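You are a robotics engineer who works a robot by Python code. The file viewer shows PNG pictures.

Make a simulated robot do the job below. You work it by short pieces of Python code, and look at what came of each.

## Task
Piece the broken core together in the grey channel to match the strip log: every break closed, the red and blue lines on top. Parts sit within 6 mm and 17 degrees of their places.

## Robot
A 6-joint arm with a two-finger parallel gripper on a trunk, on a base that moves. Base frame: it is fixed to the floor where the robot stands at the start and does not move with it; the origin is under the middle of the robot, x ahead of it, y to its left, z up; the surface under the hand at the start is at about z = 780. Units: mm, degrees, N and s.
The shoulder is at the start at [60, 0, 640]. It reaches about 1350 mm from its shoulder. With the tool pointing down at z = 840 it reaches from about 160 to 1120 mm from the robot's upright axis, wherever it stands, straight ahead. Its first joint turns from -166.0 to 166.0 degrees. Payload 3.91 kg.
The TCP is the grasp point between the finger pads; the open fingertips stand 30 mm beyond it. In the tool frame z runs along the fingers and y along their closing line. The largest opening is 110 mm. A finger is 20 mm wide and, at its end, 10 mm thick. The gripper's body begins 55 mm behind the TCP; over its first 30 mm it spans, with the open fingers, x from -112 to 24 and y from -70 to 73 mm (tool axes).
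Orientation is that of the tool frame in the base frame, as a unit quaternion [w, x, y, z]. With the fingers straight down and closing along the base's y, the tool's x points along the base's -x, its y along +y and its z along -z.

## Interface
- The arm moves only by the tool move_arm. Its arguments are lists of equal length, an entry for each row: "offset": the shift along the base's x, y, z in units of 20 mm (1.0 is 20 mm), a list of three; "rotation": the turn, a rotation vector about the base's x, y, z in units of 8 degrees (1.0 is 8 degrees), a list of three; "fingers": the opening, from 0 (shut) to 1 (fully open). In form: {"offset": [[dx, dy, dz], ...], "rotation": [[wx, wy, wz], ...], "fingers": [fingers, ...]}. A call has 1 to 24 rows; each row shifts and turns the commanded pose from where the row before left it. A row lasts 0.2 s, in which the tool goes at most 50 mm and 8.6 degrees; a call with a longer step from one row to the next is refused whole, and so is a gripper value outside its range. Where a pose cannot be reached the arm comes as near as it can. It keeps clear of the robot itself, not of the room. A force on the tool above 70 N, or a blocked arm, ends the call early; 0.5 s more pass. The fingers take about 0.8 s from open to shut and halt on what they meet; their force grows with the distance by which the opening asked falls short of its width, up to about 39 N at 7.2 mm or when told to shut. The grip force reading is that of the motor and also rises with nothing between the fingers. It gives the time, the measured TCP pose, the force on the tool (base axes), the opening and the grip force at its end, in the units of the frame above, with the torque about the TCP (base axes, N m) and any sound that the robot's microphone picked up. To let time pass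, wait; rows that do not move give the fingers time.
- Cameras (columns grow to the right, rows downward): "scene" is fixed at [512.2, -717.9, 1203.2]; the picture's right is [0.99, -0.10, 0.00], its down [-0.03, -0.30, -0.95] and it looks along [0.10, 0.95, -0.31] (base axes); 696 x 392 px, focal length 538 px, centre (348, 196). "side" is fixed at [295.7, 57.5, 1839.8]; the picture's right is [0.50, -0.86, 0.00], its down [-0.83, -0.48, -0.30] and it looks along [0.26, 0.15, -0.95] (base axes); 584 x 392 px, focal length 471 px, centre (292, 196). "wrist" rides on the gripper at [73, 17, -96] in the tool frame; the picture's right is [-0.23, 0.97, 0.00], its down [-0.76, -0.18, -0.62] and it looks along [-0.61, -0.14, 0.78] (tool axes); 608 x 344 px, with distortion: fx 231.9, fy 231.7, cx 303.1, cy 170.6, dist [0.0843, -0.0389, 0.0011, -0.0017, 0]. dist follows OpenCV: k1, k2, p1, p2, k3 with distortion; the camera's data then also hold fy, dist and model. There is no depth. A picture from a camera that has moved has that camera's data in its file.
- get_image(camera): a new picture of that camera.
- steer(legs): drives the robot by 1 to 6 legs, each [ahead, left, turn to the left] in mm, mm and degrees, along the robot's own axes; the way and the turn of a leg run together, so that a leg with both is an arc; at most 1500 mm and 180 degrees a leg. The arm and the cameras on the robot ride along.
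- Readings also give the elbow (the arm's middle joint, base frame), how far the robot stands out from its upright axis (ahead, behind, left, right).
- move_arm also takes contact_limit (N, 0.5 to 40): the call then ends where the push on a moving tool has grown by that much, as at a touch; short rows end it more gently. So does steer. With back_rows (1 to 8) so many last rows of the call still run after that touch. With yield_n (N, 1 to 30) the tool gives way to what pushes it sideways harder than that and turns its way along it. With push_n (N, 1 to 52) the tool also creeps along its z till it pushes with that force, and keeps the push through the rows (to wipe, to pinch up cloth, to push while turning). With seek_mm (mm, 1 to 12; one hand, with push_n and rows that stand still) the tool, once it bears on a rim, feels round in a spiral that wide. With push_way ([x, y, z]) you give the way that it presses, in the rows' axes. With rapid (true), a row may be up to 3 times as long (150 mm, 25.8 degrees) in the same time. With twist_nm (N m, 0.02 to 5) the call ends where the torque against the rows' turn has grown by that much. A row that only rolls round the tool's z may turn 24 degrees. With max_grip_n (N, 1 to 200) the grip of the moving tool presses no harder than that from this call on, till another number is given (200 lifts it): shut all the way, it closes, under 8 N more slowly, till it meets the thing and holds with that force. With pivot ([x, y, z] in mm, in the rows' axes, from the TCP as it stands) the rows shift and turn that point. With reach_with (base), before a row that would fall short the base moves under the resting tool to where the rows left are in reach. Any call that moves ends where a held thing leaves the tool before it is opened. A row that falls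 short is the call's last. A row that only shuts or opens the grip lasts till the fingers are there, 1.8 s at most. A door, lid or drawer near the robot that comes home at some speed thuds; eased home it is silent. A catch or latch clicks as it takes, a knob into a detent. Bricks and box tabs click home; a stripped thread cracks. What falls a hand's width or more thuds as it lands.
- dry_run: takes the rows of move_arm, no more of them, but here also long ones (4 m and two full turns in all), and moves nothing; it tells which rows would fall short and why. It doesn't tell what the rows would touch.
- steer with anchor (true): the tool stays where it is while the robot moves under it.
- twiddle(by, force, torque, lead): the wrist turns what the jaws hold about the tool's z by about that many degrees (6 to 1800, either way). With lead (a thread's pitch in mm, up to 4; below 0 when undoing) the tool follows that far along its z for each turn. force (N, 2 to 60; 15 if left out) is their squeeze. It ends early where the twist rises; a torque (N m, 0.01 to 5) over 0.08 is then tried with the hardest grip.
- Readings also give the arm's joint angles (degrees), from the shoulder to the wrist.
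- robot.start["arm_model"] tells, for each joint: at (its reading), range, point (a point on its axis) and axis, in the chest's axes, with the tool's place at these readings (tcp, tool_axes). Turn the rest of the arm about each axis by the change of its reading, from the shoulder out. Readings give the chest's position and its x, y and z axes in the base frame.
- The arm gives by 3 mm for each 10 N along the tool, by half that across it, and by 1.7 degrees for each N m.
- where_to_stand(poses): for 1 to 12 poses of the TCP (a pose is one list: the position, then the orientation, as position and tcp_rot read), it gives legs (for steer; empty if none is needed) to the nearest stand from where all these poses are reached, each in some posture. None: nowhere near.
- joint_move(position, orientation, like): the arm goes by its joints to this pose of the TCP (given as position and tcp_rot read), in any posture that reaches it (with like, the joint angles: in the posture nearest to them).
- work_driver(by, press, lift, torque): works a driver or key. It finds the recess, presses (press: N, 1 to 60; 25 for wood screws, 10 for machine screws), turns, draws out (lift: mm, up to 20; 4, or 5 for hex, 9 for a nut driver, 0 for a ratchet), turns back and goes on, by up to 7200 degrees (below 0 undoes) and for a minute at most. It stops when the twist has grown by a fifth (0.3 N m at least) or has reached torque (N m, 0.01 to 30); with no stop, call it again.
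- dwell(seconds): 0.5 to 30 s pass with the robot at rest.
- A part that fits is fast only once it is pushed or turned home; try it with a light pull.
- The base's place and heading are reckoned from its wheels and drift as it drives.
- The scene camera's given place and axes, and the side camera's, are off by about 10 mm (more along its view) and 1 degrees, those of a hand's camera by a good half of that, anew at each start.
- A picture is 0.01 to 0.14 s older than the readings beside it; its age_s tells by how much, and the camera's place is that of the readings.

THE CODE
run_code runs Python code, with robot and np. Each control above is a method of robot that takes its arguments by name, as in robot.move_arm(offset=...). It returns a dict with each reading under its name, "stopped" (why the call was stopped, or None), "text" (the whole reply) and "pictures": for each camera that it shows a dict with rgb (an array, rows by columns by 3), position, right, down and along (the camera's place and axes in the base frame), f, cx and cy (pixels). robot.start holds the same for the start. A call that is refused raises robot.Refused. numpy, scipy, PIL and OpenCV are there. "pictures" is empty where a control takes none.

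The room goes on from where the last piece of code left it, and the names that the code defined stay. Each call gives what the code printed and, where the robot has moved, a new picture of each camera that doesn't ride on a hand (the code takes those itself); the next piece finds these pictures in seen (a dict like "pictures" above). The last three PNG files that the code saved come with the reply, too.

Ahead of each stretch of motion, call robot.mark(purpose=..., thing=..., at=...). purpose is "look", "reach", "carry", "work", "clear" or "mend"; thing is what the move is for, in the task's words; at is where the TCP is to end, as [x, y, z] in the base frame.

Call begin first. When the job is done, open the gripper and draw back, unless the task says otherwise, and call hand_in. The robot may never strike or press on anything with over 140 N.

Request:
begin()

```text
The code runs in /workdir/runs/start0.
clock: 0.0
position: [647.2, -262.3, 1084.7]
tcp_rot: [0.0, 0.0, 1.0, 0.0]
wrist_force: [-0.8, -0.3, 0.1]
wrist_torque: [-0.01, 0.02, 0.0]
grip_width: 110.0
gripper_force: 0.1
joint angles: [24.2, 4.5, 0.0, 83.7, 0.0, 91.6, -24.3]
elbow: [145.3, -36.5, 1226.1]
robot x, y, heading: [1.8, -1.2, -0.1]
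stands out: [762.0, 305.0, 305.0, 333.0]
chest position: [61.9, -1.0, 638.3]
chest axes: [[1.0, 0.0, -0.0032], [0.0, 1.0, 0.001], [0.0032, -0.001, 1.0]]
at 0 s; pictures: scene, side
```

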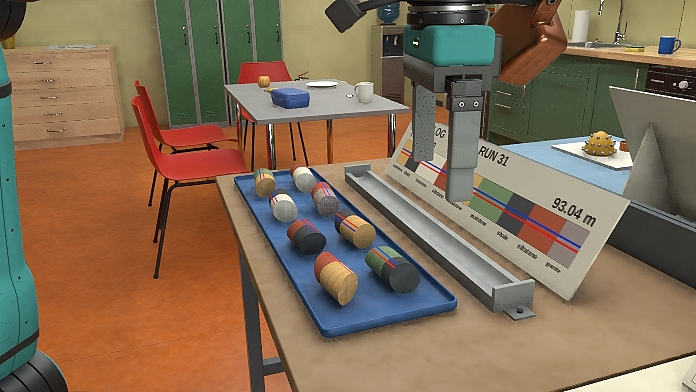

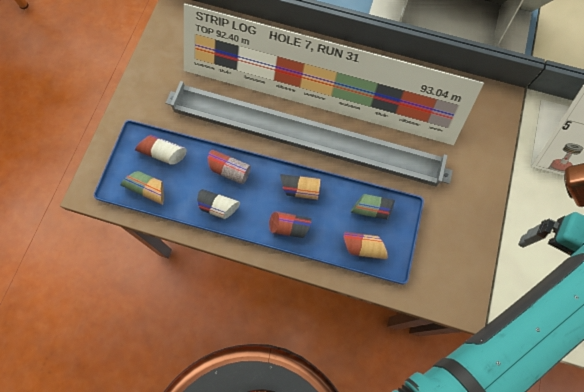

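```python
import cv2, json
from PIL import Image
print(robot.start.keys())
print(robot.start['arm_model'])
P0={}
for c in ['scene','side','wrist']:
    r=robot.get_image(camera=c)
    p=r['pictures'][c]
    P0[c]=p
    print(c,{k:v for k,v in p.items() if k!='rgb'})
def up(img,s,box=None):
    if box is not None:
        img=img[box[1]:box[3],box[0]:box[2]]
    return cv2.resize(img,None,fx=s,fy=s,interpolation=cv2.INTER_CUBIC)
def save(img,n): Image.fromarray(img).save(n)
save(up(P0['side']['rgb'],4,(80,0,500,300)),'a.png')
save(up(P0['scene']['rgb'],4,(220,110,640,350)),'b.png')
save(up(P0['wrist']['rgb'],2.5),'c.png')
```

```text
dict_keys(['stopped', 'text', 'clock', 'position', 'tcp_rot', 'wrist_force', 'wrist_torque', 'grip_width', 'gripper_force', 'joint angles', 'elbow', 'robot x, y, heading', 'stands out', 'chest position', 'chest axes', 'pictures', 'arm_model'])
{'at': [24.18, 4.5, 0.0, 83.65, 0.01, 91.61, -24.26], 'range': [[-164.0, 164.0], [-84.0, 118.0], [0.0, 0.0], [2.0, 147.0], [-164.0, 164.0], [-115.0, 115.0], [-172.0, 172.0]], 'point': [[-1.6, 0.5, -149.3], [-2.0, 0.6, 0.7], [10.1, -4.9, 178.0], [80.5, -36.7, 588.4], [238.6, -107.7, 640.8], [577.9, -260.0, 654.1], [578.4, -260.2, 584.1]], 'axis': [[0.0032, -0.001, -1.0], [0.4096, 0.9123, 0.0004], [0.0, 0.0, 0.0], [0.4096, 0.9123, 0.0004], [0.9117, -0.4093, 0.0357], [0.4096, 0.9123, 0.0006], [0.0071, -0.0026, -1.0]], 'slides': [False, False, False, False, False, False, False], 'tcp': [579.4, -260.5, 449.1], 'tool_axes': [[-1.0, -0.0015, -0.0071], [-0.0015, 1.0, -0.0026], [0.0071, -0.0026, -1.0]]}
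scene {'position': array([ 512.2, -717.9, 1203.2]), 'right': array([ 0.9947, -0.1028,  0.    ]), 'down': array([-0.0315, -0.3048, -0.9519]), 'along': array([ 0.0978,  0.9469, -0.3064]), 'f': 538.5, 'cx': 348.0, 'cy': 196.0, 'age_s': 0.088}
side {'position': array([ 295.7,   57.5, 1839.8]), 'right': array([ 0.5029, -0.8643,  0.    ]), 'down': array([-0.8252, -0.4801, -0.2975]), 'along': array([ 0.2572,  0.1496, -0.9547]), 'f': 471.2, 'cx': 292.0, 'cy': 196.0, 'age_s': 0.091}
wrist {'position': array([ 572. , -247.2, 1180.7]), 'right': array([ 2.255e-01,  9.743e-01, -8.000e-04]), 'down': array([ 0.7621, -0.1759,  0.6232]), 'along': array([ 0.607 , -0.1411, -0.7821]), 'f': 231.9, 'cx': 303.1, 'cy': 170.6, 'fy': 231.7, 'dist': array([ 0.0843, -0.0389,  0.0011, -0.0017,  0.    ]), 'model': 'radial', 'age_s': 0.083}
at 0 s; pictures: a.png, b.png, c.png
```

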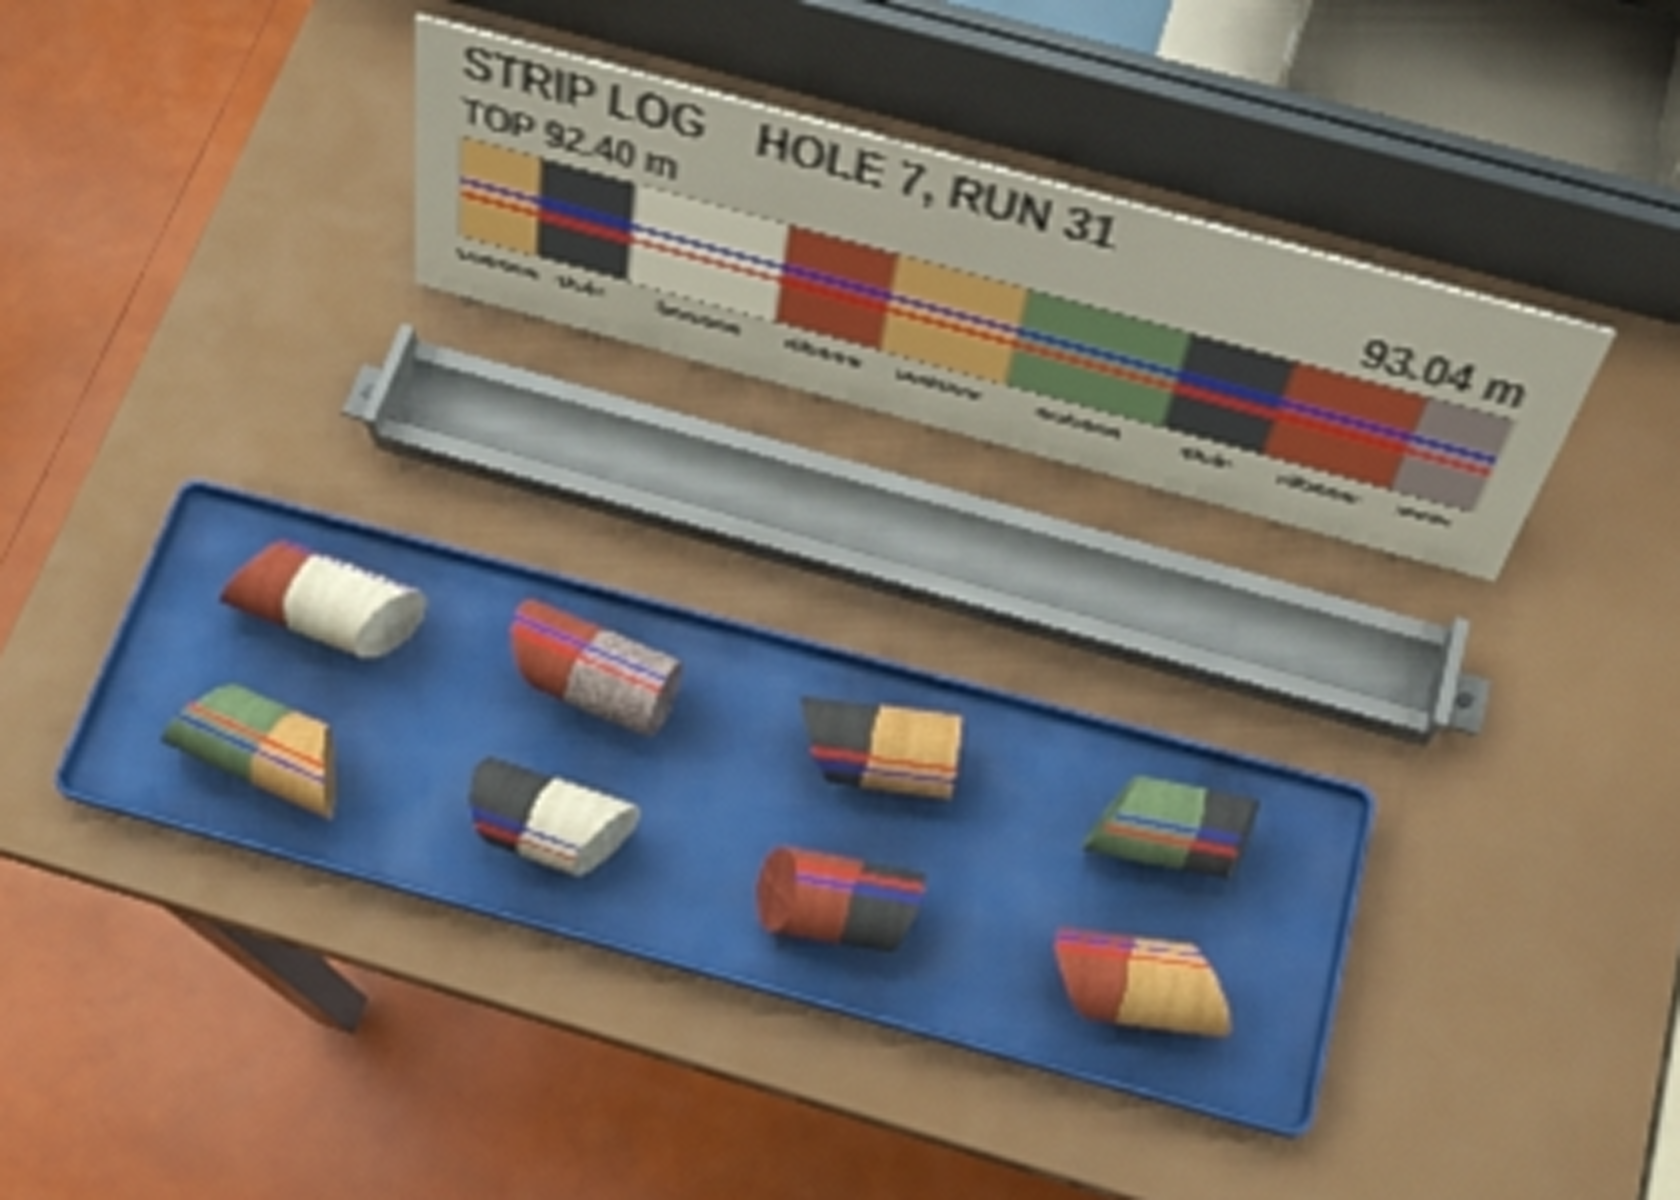

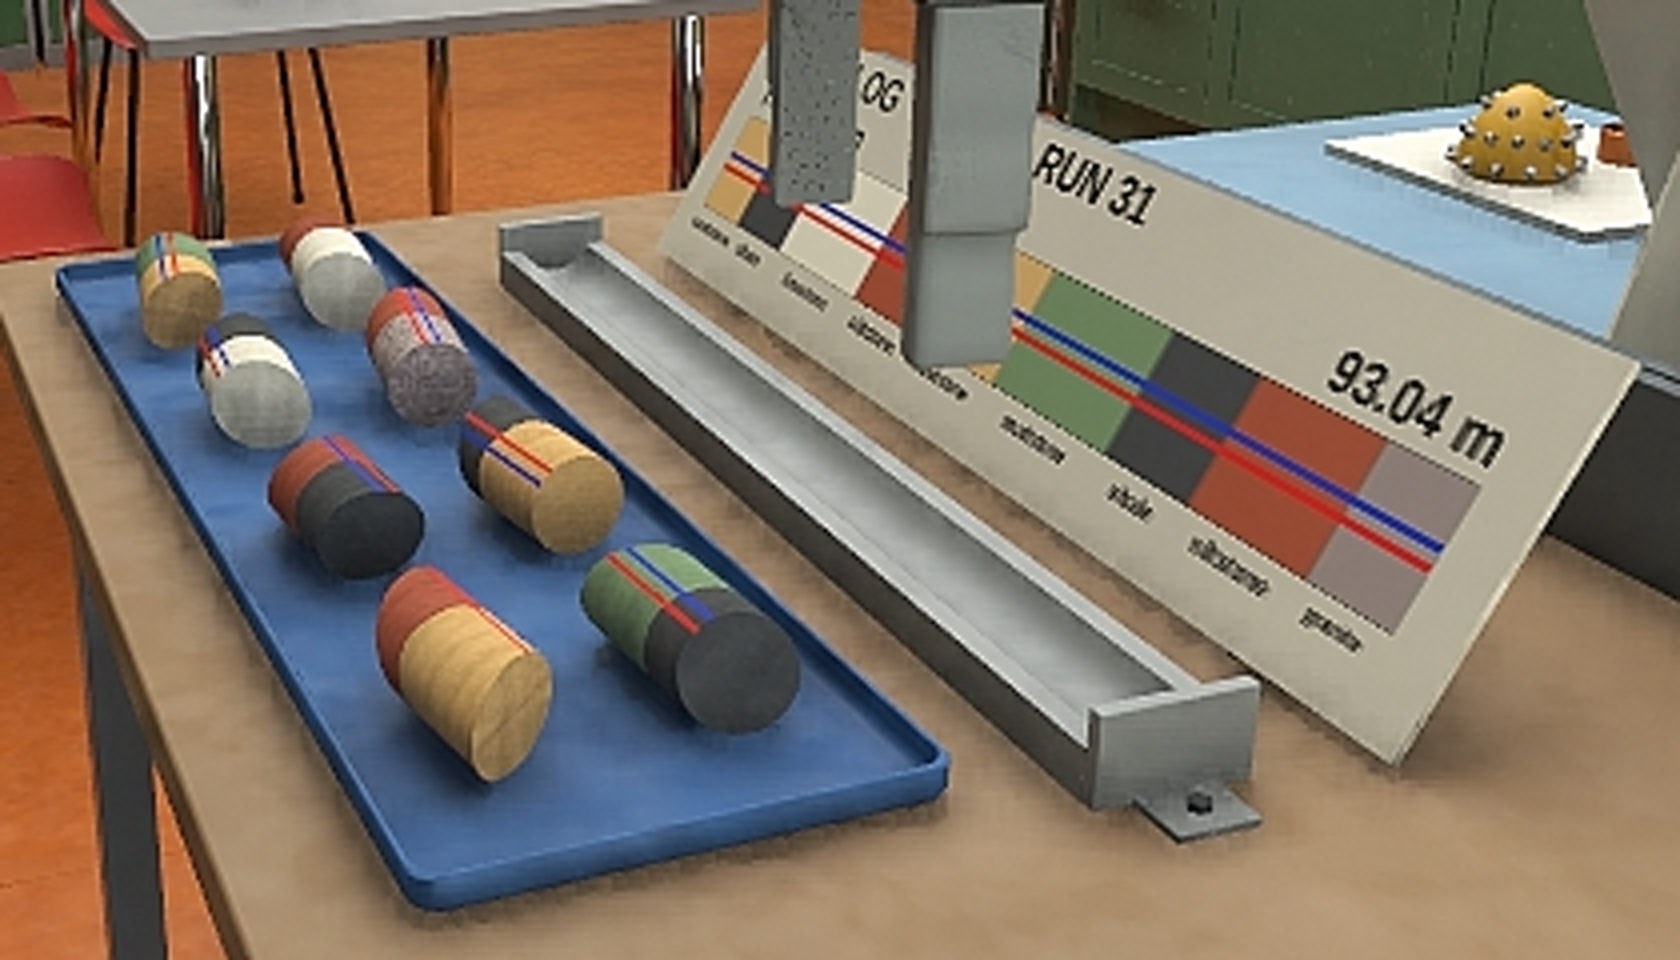

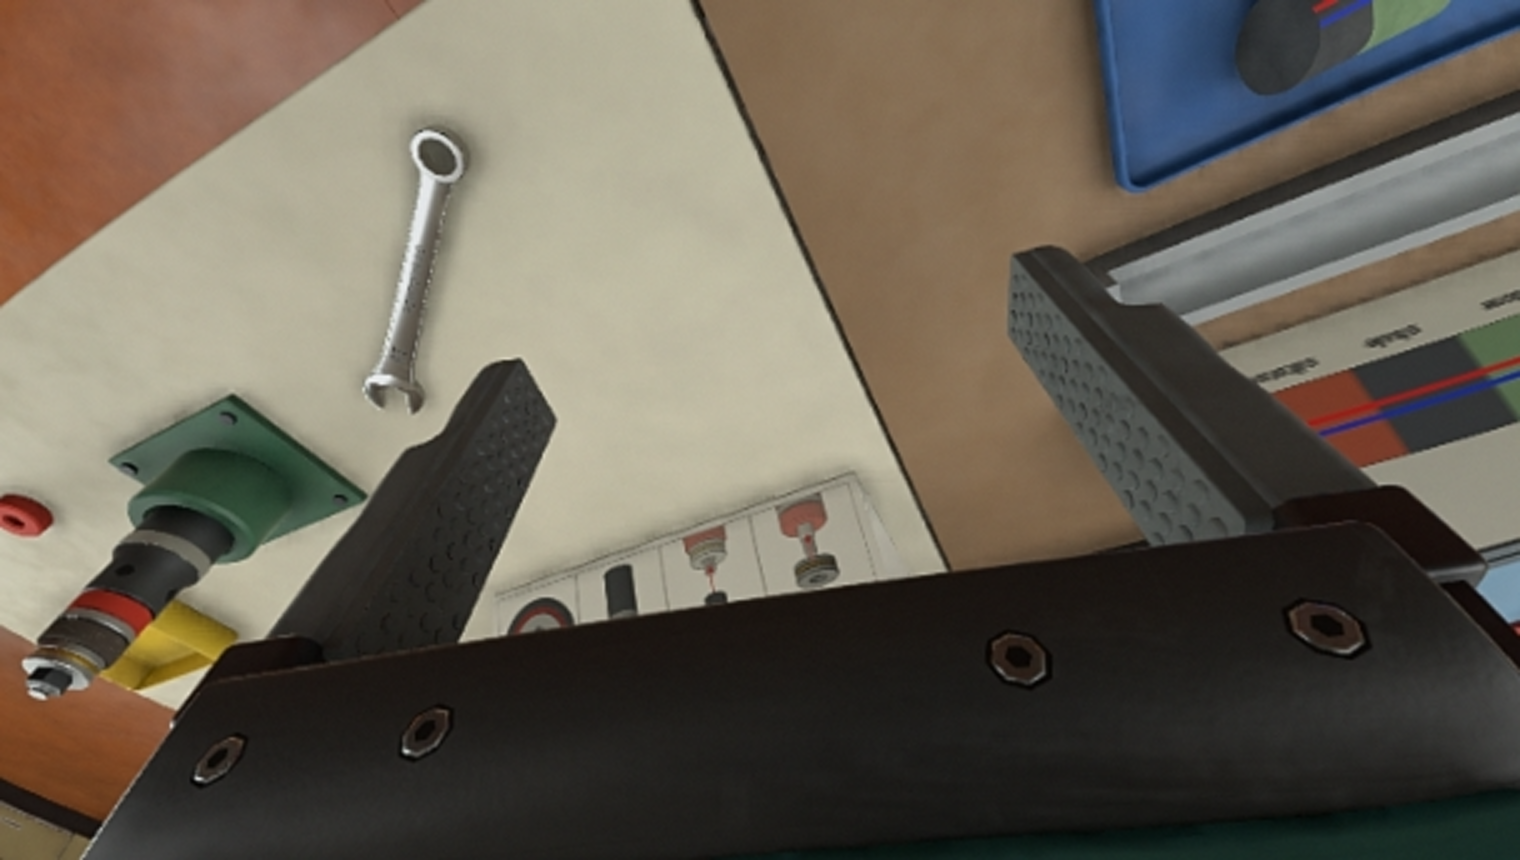

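```python
from scipy.spatial.transform import Rotation as Rot
from scipy.optimize import least_squares
def grab(c,n=4):
    ims=[];p=None
    for i in range(n):
        r=robot.get_image(camera=c); p=r['pictures'][c]; ims.append(p['rgb'].astype(float))
    p=dict(p); p['rgb']=np.clip(np.mean(ims,0)+.5,0,255).astype(np.uint8); p['sd']=np.std(ims,0).mean()
    return p
def Rc(p):
    R=np.array([p['right'],p['down'],p['along']]).T
    u,s,vt=np.linalg.svd(R); return u@vt
def proj(p,X):
    X=np.atleast_2d(X).astype(float)
    c=(X-p['position'])@Rc(p)
    x=c[:,0]/c[:,2]; y=c[:,1]/c[:,2]
    if 'dist' in p:
        k1,k2,p1,p2,k3=p['dist']; r2=x*x+y*y; r2=np.minimum(r2,3.2); k=1+k1*r2+k2*r2**2+k3*r2**3
        x,y=x*k+2*p1*x*y+p2*(r2+2*x*x), y*k+p1*(r2+2*y*y)+2*p2*x*y
    return np.stack([p['f']*x+p['cx'],p.get('fy',p['f'])*y+p['cy']],1)
def ray(p,uv):
    uv=np.atleast_2d(uv).astype(float)
    if 'dist' in p:
        K=np.array([[p['f'],0,p['cx']],[0,p['fy'],p['cy']],[0,0,1]])
        xy=cv2.undistortPointsIter(uv.reshape(-1,1,2),K,np.array(p['dist']),None,None,(3,50,1e-9)).reshape(-1,2)
    else: xy=(uv-[p['cx'],p['cy']])/p['f']
    d=np.c_[xy,np.ones(len(xy))]@Rc(p).T
    return d/np.linalg.norm(d,axis=1)[:,None]
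def onz(p,uv,z):
    d=ray(p,uv); t=(z-p['position'][2])/d[:,2]; return p['position']+d*t[:,None]
def tri(obs):
    A=np.zeros((3,3));b=np.zeros(3)
    for p,uv in obs:
        d=ray(p,uv)[0]; M=np.eye(3)-np.outer(d,d); A+=M; b+=M@p['position']
    X=np.linalg.solve(A,b)
    return X,[np.round(proj(p,X)[0]-uv,1) for p,uv in obs]
np.set_printoptions(precision=2,suppress=True)
for c in P0: 
    P0[c]=grab(c); print(P0[c]['sd'])
sd=lambda X,Y:np.array([80+X/4,Y/4]); sc=lambda X,Y:np.array([220+X/4,110+Y/4])
pairs={'board_br':((1496,580),(1393,765)),'board_tr':((1614,333),(1636,368)),'board_bl':((416,284),(661,250)),
'bolt':((1466,699),(1199,800)),'endR_far':((1466,621),(1258,682)),'endR_near':((1447,722),(1097,716)),
'endL_far':((403,325),(598,215)),'endL_near':((364,418),(500,224)),'tabR_far':((1489,681),(1262,820)),'tabR_near':((1479,732),(1178,839))}
for k,(a,b) in pairs.items():
    print(k,*tri([(P0['side'],sd(*a)),(P0['scene'],sc(*b))]))
save(up(P0['side']['rgb'],8,(105,120,275,235)),'a.png')
save(up(P0['side']['rgb'],8,(250,160,420,275)),'b.png')
save(up(P0['scene']['rgb'],7,(240,155,440,315)),'c.png')
```

```text
0.612833425335103
0.6163475129803719
4.863410658764852
board_br [890.95 -52.79 810.45] [array([ 4.1, -4.6]), array([-9.3,  3.7])]
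board_tr [972.83 -34.48 953.32] [array([ 5.1, -4.7]), array([-9.2,  4.6])]
board_bl [730.05 607.69 829.29] [array([ 3.4, -5.9]), array([-6.1,  2.2])]
bolt [812.36 -67.88 809.99] [array([ 3.6, -4.4]), array([-8.7,  3.3])]
endR_far [840.34 -44.67 842.73] [array([ 4. , -4.6]), array([-8.9,  3.6])]
endR_near [777.   -60.02 841.67] [array([ 3.1, -4. ]), array([-7.5,  2.9])]
endL_far [687.23 581.18 861.49] [array([ 3. , -5.2]), array([-5.3,  1.9])]
endL_near [624.37 566.23 861.79] [array([ 2.8, -5.2]), array([-5.2,  1.7])]
tabR_far [832.2  -75.74 805.14] [array([ 3.8, -4.5]), array([-9. ,  3.5])]
tabR_near [799.45 -83.37 804.58] [array([ 3.4, -4.2]), array([-8.4,  3.2])]
at 0 s; pictures: a.png, b.png, c.png
```

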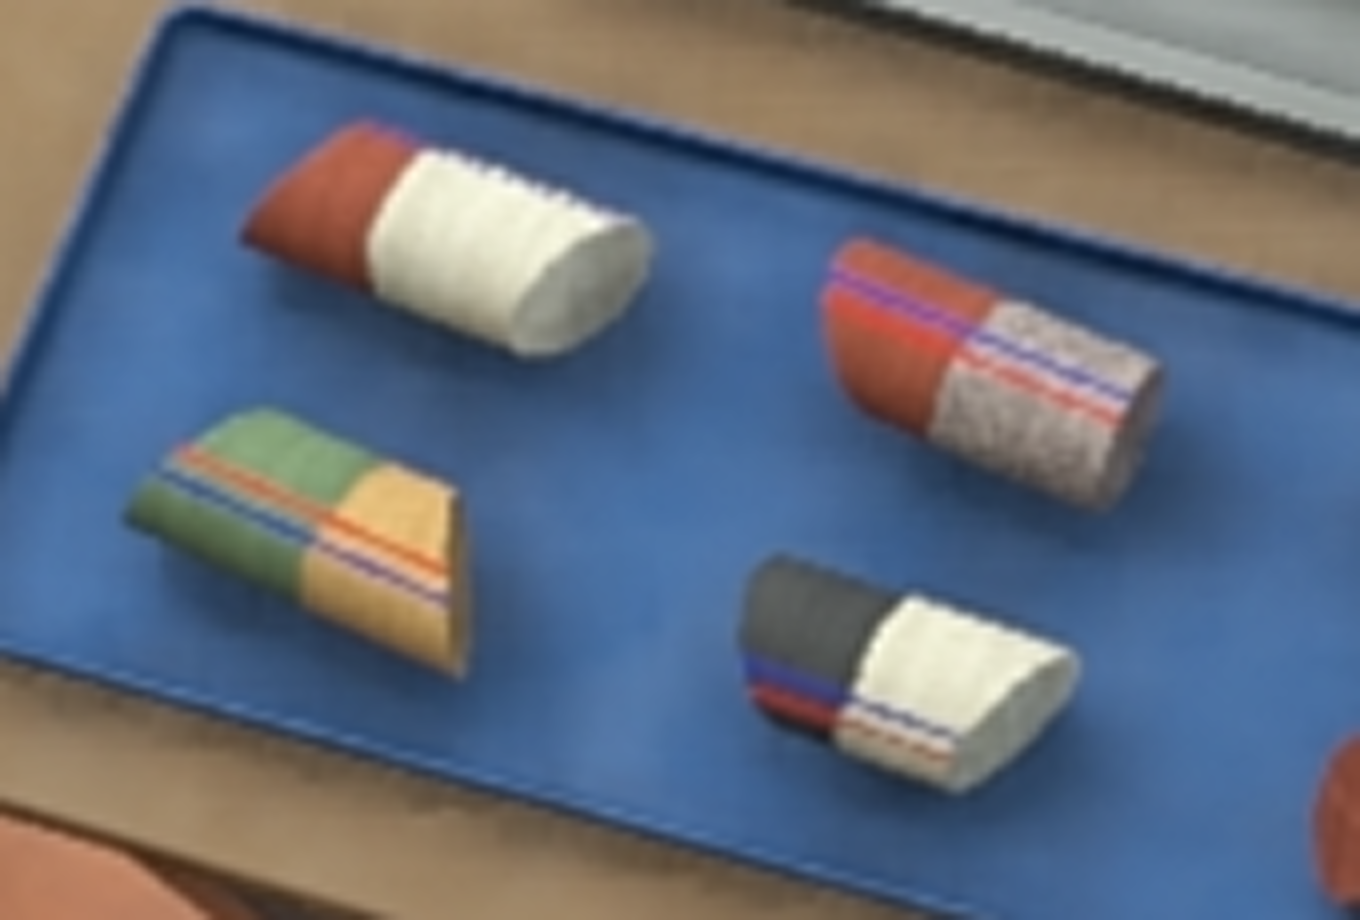

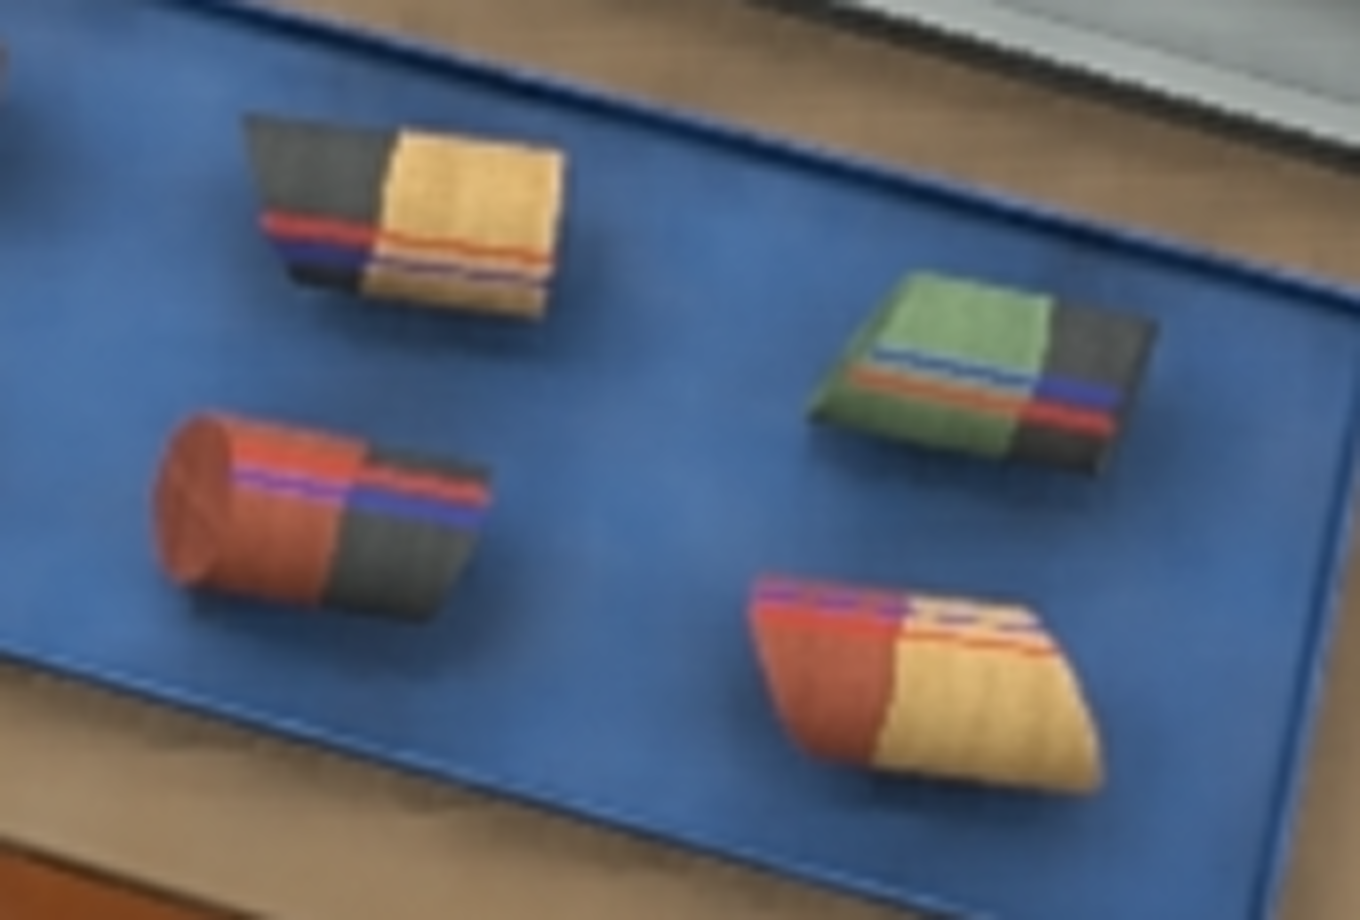

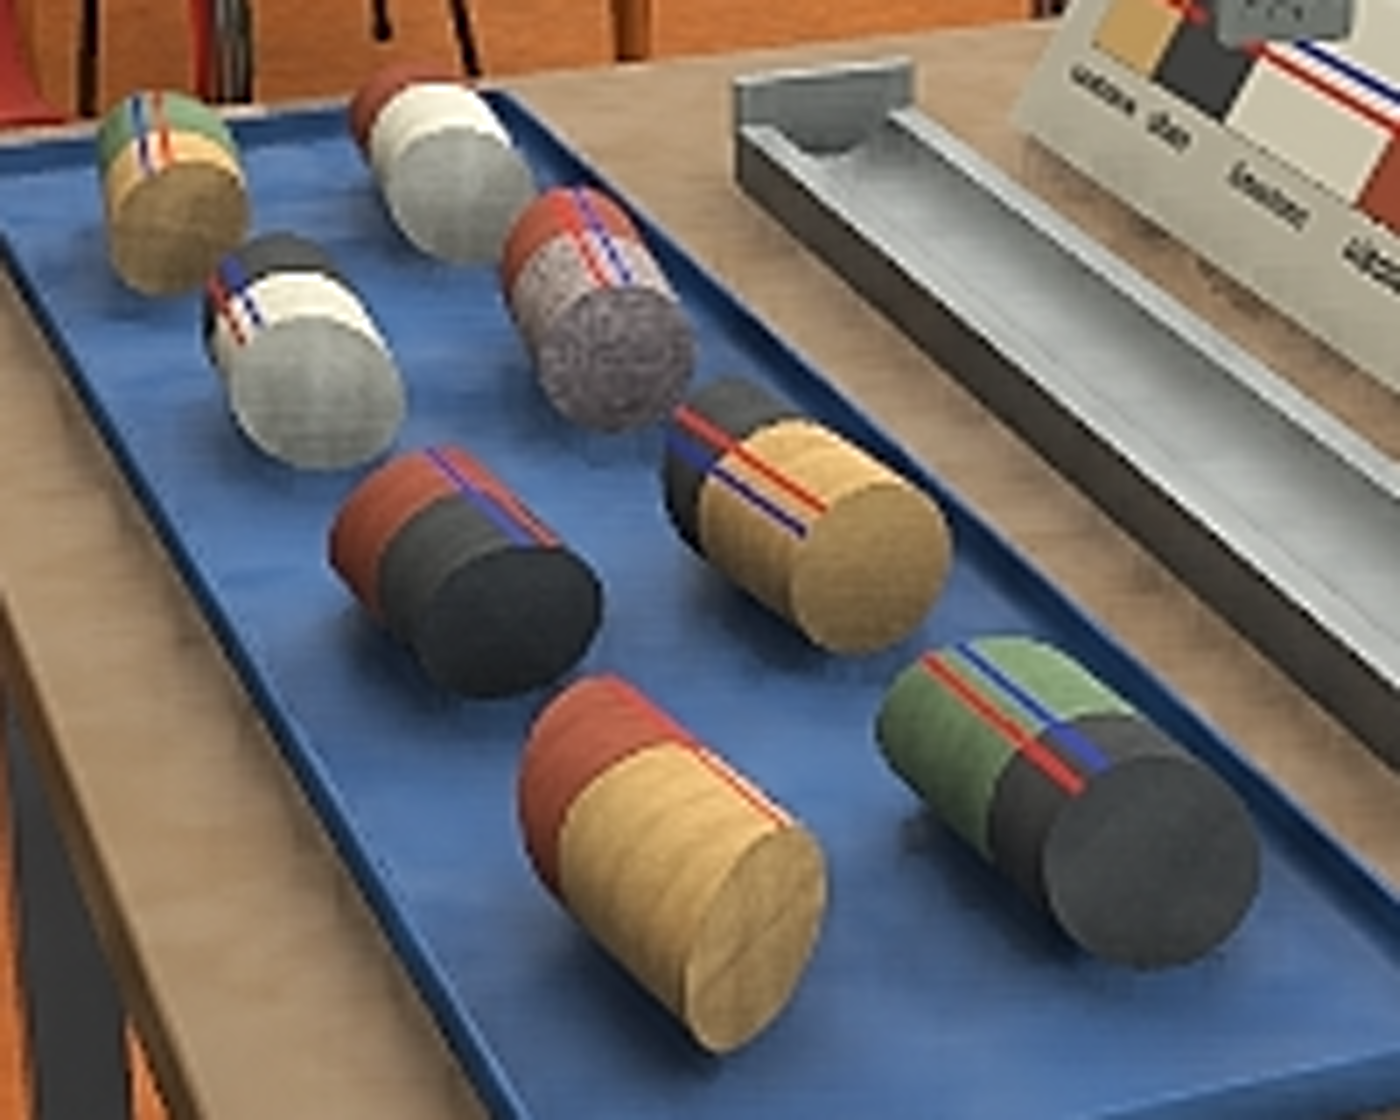

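```python
def crop(p,box,s,step=10,pts=None,gamma=1.0,lines=None):
    img=p['rgb'] if isinstance(p,dict) else p
    if gamma!=1: img=(255*(img/255.)**gamma).astype(np.uint8)
    x0,y0,x1,y1=box
    M=np.array([[s,0,-x0*s+(s-1)/2],[0,s,-y0*s+(s-1)/2]],float)
    im=cv2.warpAffine(img,M,(int((x1-x0)*s),int((y1-y0)*s)),flags=cv2.INTER_CUBIC)
    if step:
        for x in range((x0//step+1)*step,x1,step):
            X=int((x-x0)*s); cv2.line(im,(X,0),(X,8),(255,255,0),1); cv2.putText(im,str(x),(X-12,20),0,.4,(255,255,0),1)
        for y in range((y0//step+1)*step,y1,step):
            Y=int((y-y0)*s); cv2.line(im,(0,Y),(8,Y),(255,255,0),1); cv2.putText(im,str(y),(10,Y+4),0,.4,(255,255,0),1)
    if pts is not None:
        for q in pts:
            if np.all(np.abs(q)<5000): cv2.circle(im,(int(round((q[0]-x0)*s)),int(round((q[1]-y0)*s))),2,(0,255,0),-1)
    if lines is not None:
        for L in lines:
            L=np.asarray(L)
            if len(L)>1 and np.all(np.abs(L)<5000): cv2.polylines(im,[np.round((L-[x0,y0])*s*16).astype(np.int32)],False,(0,255,0),1,cv2.LINE_AA,4)
    return im
w=[robot.get_image(camera='wrist')['pictures']['wrist'] for i in range(3)]
print([x['rgb'].mean() for x in w],[x['position'] for x in w])
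P0['wrist']=w[-1]
save(crop(P0['scene'],(390,60,520,210),8),'a.png')
save(crop(P0['scene'],(420,250,600,330),9),'b.png')
save(crop(P0['wrist'],(380,0,608,200),6),'c.png')
```

```text
[np.float64(104.24806998419012), np.float64(100.94423353988168), np.float64(93.3524278993268)] [array([ 572. , -247.2, 1180.7]), array([ 572. , -247.2, 1180.7]), array([ 572. , -247.2, 1180.7])]
at 0 s; pictures: a.png, b.png, c.png
```

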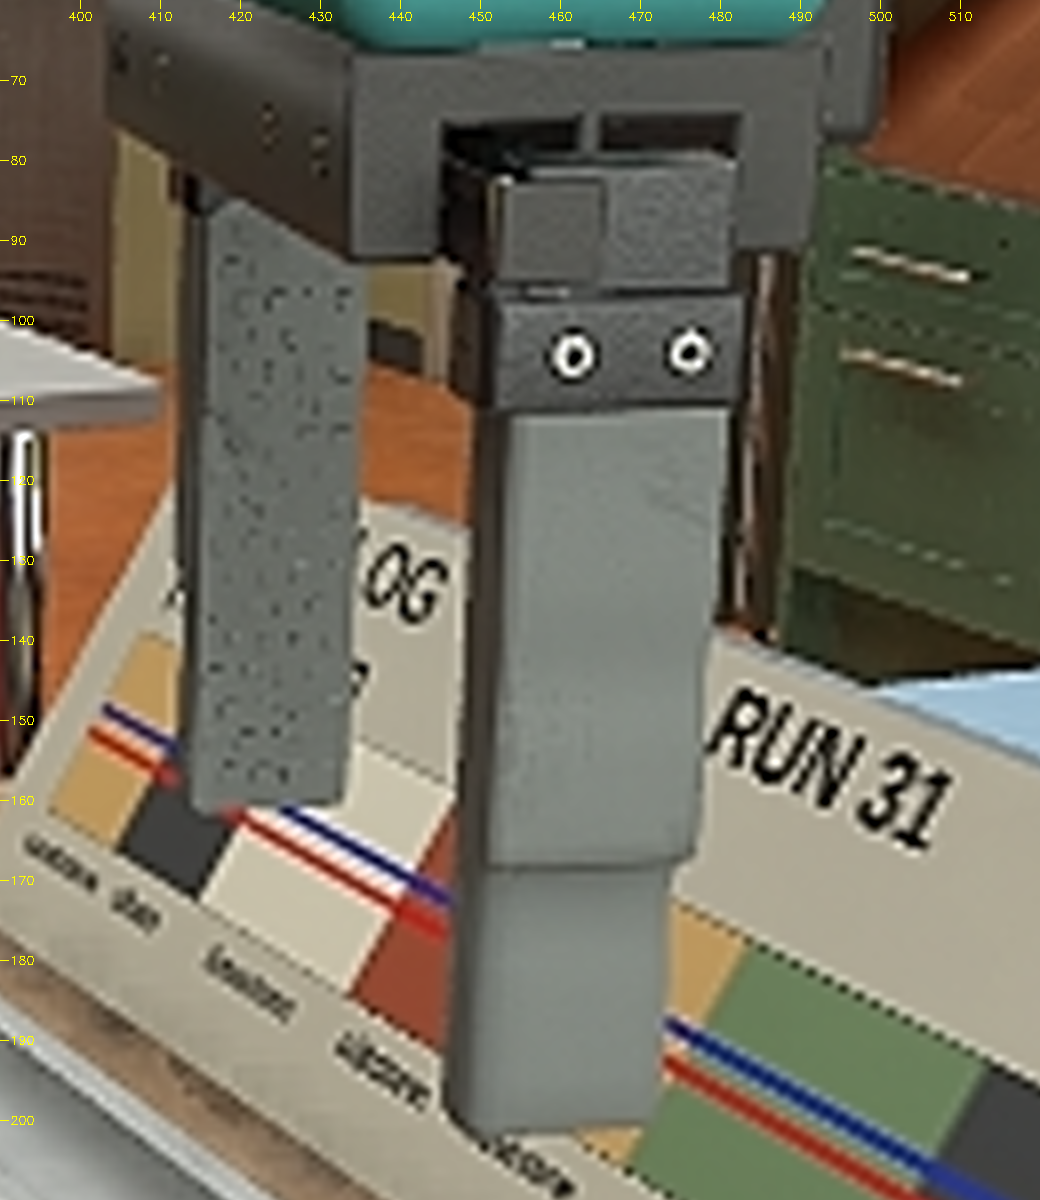

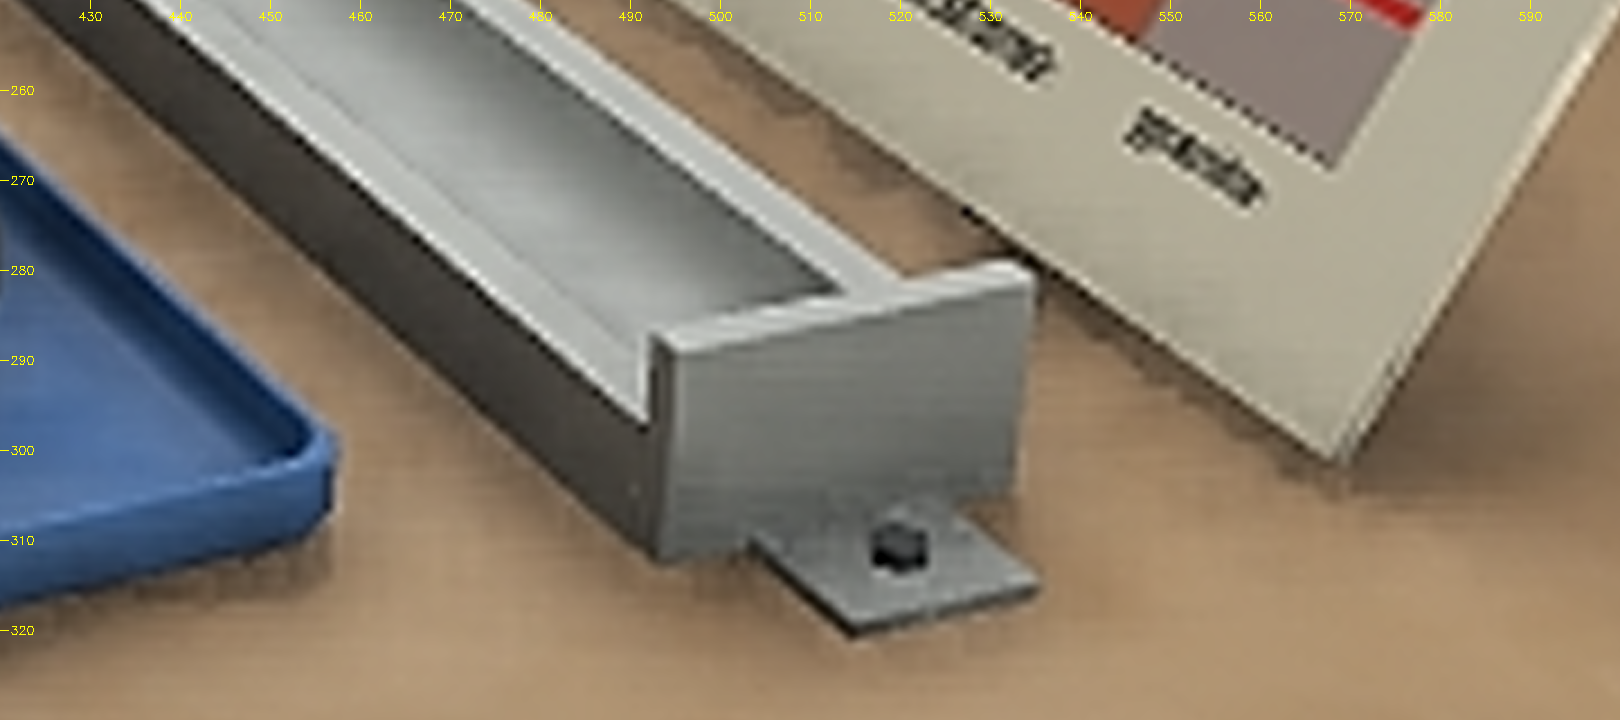

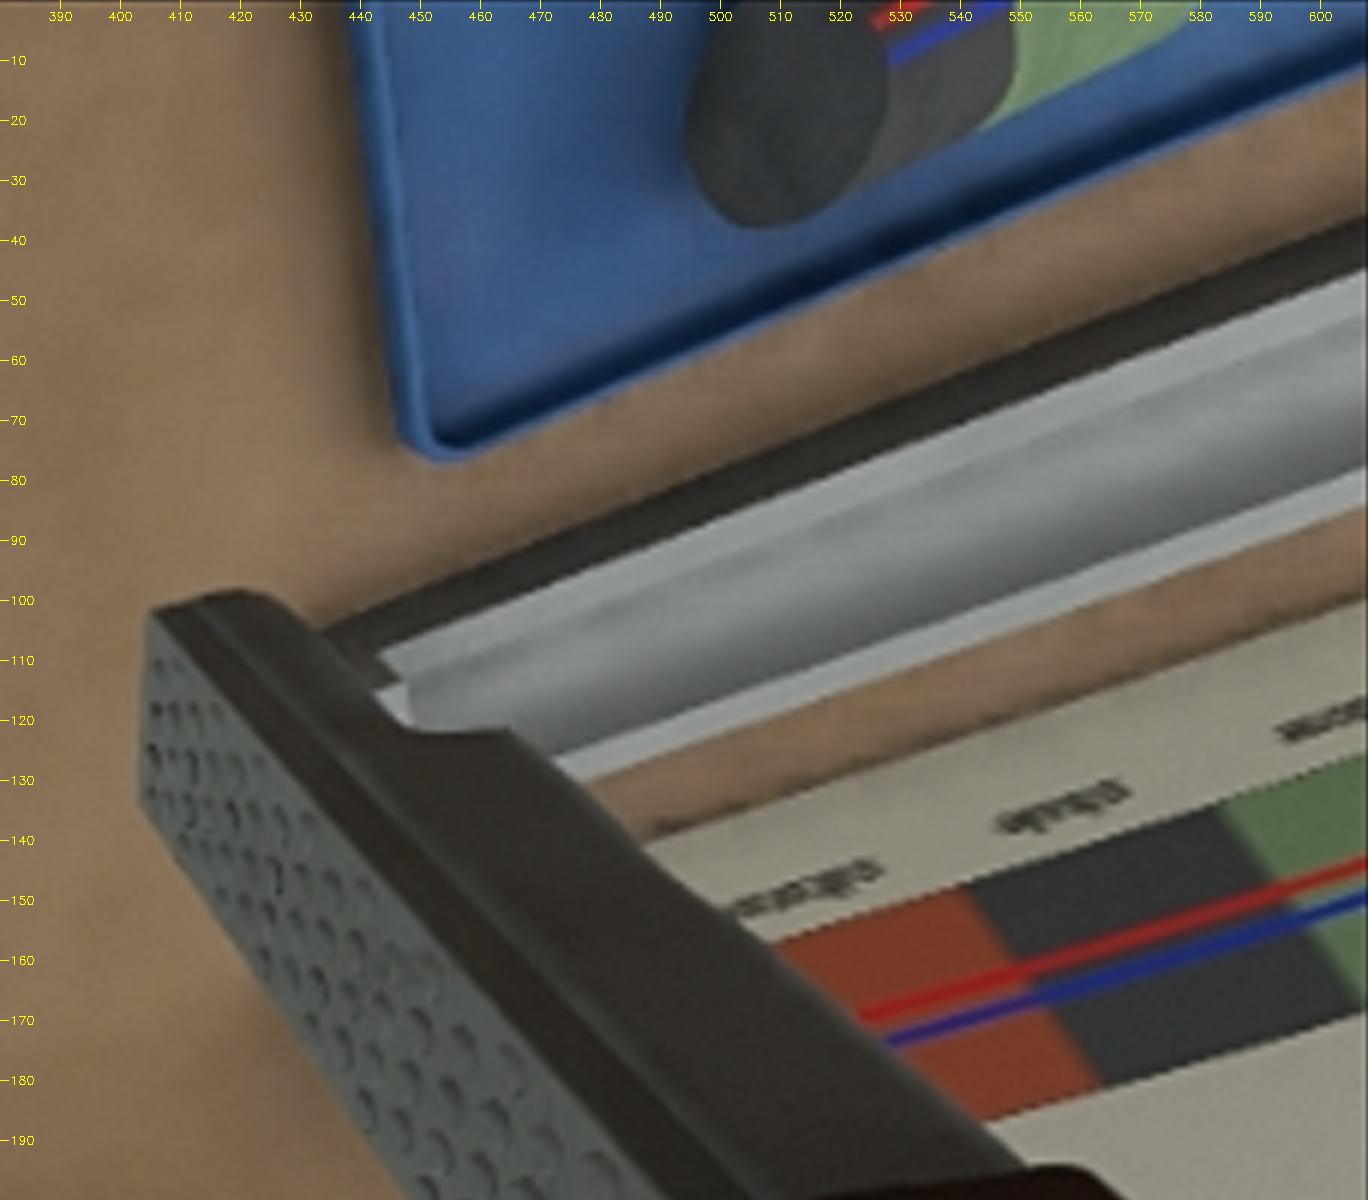

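```python
save(crop(P0['side'],(360,70,500,200),10),'a.png')
save(crop(P0['side'],(150,0,290,130),10),'b.png')
save(np.hstack([crop(P0['scene'],(335,130,425,200),10),crop(P0['wrist'],(170,125,240,195),10)]),'c.png')
```

```text
at 0 s; pictures: a.png, b.png, c.png
```

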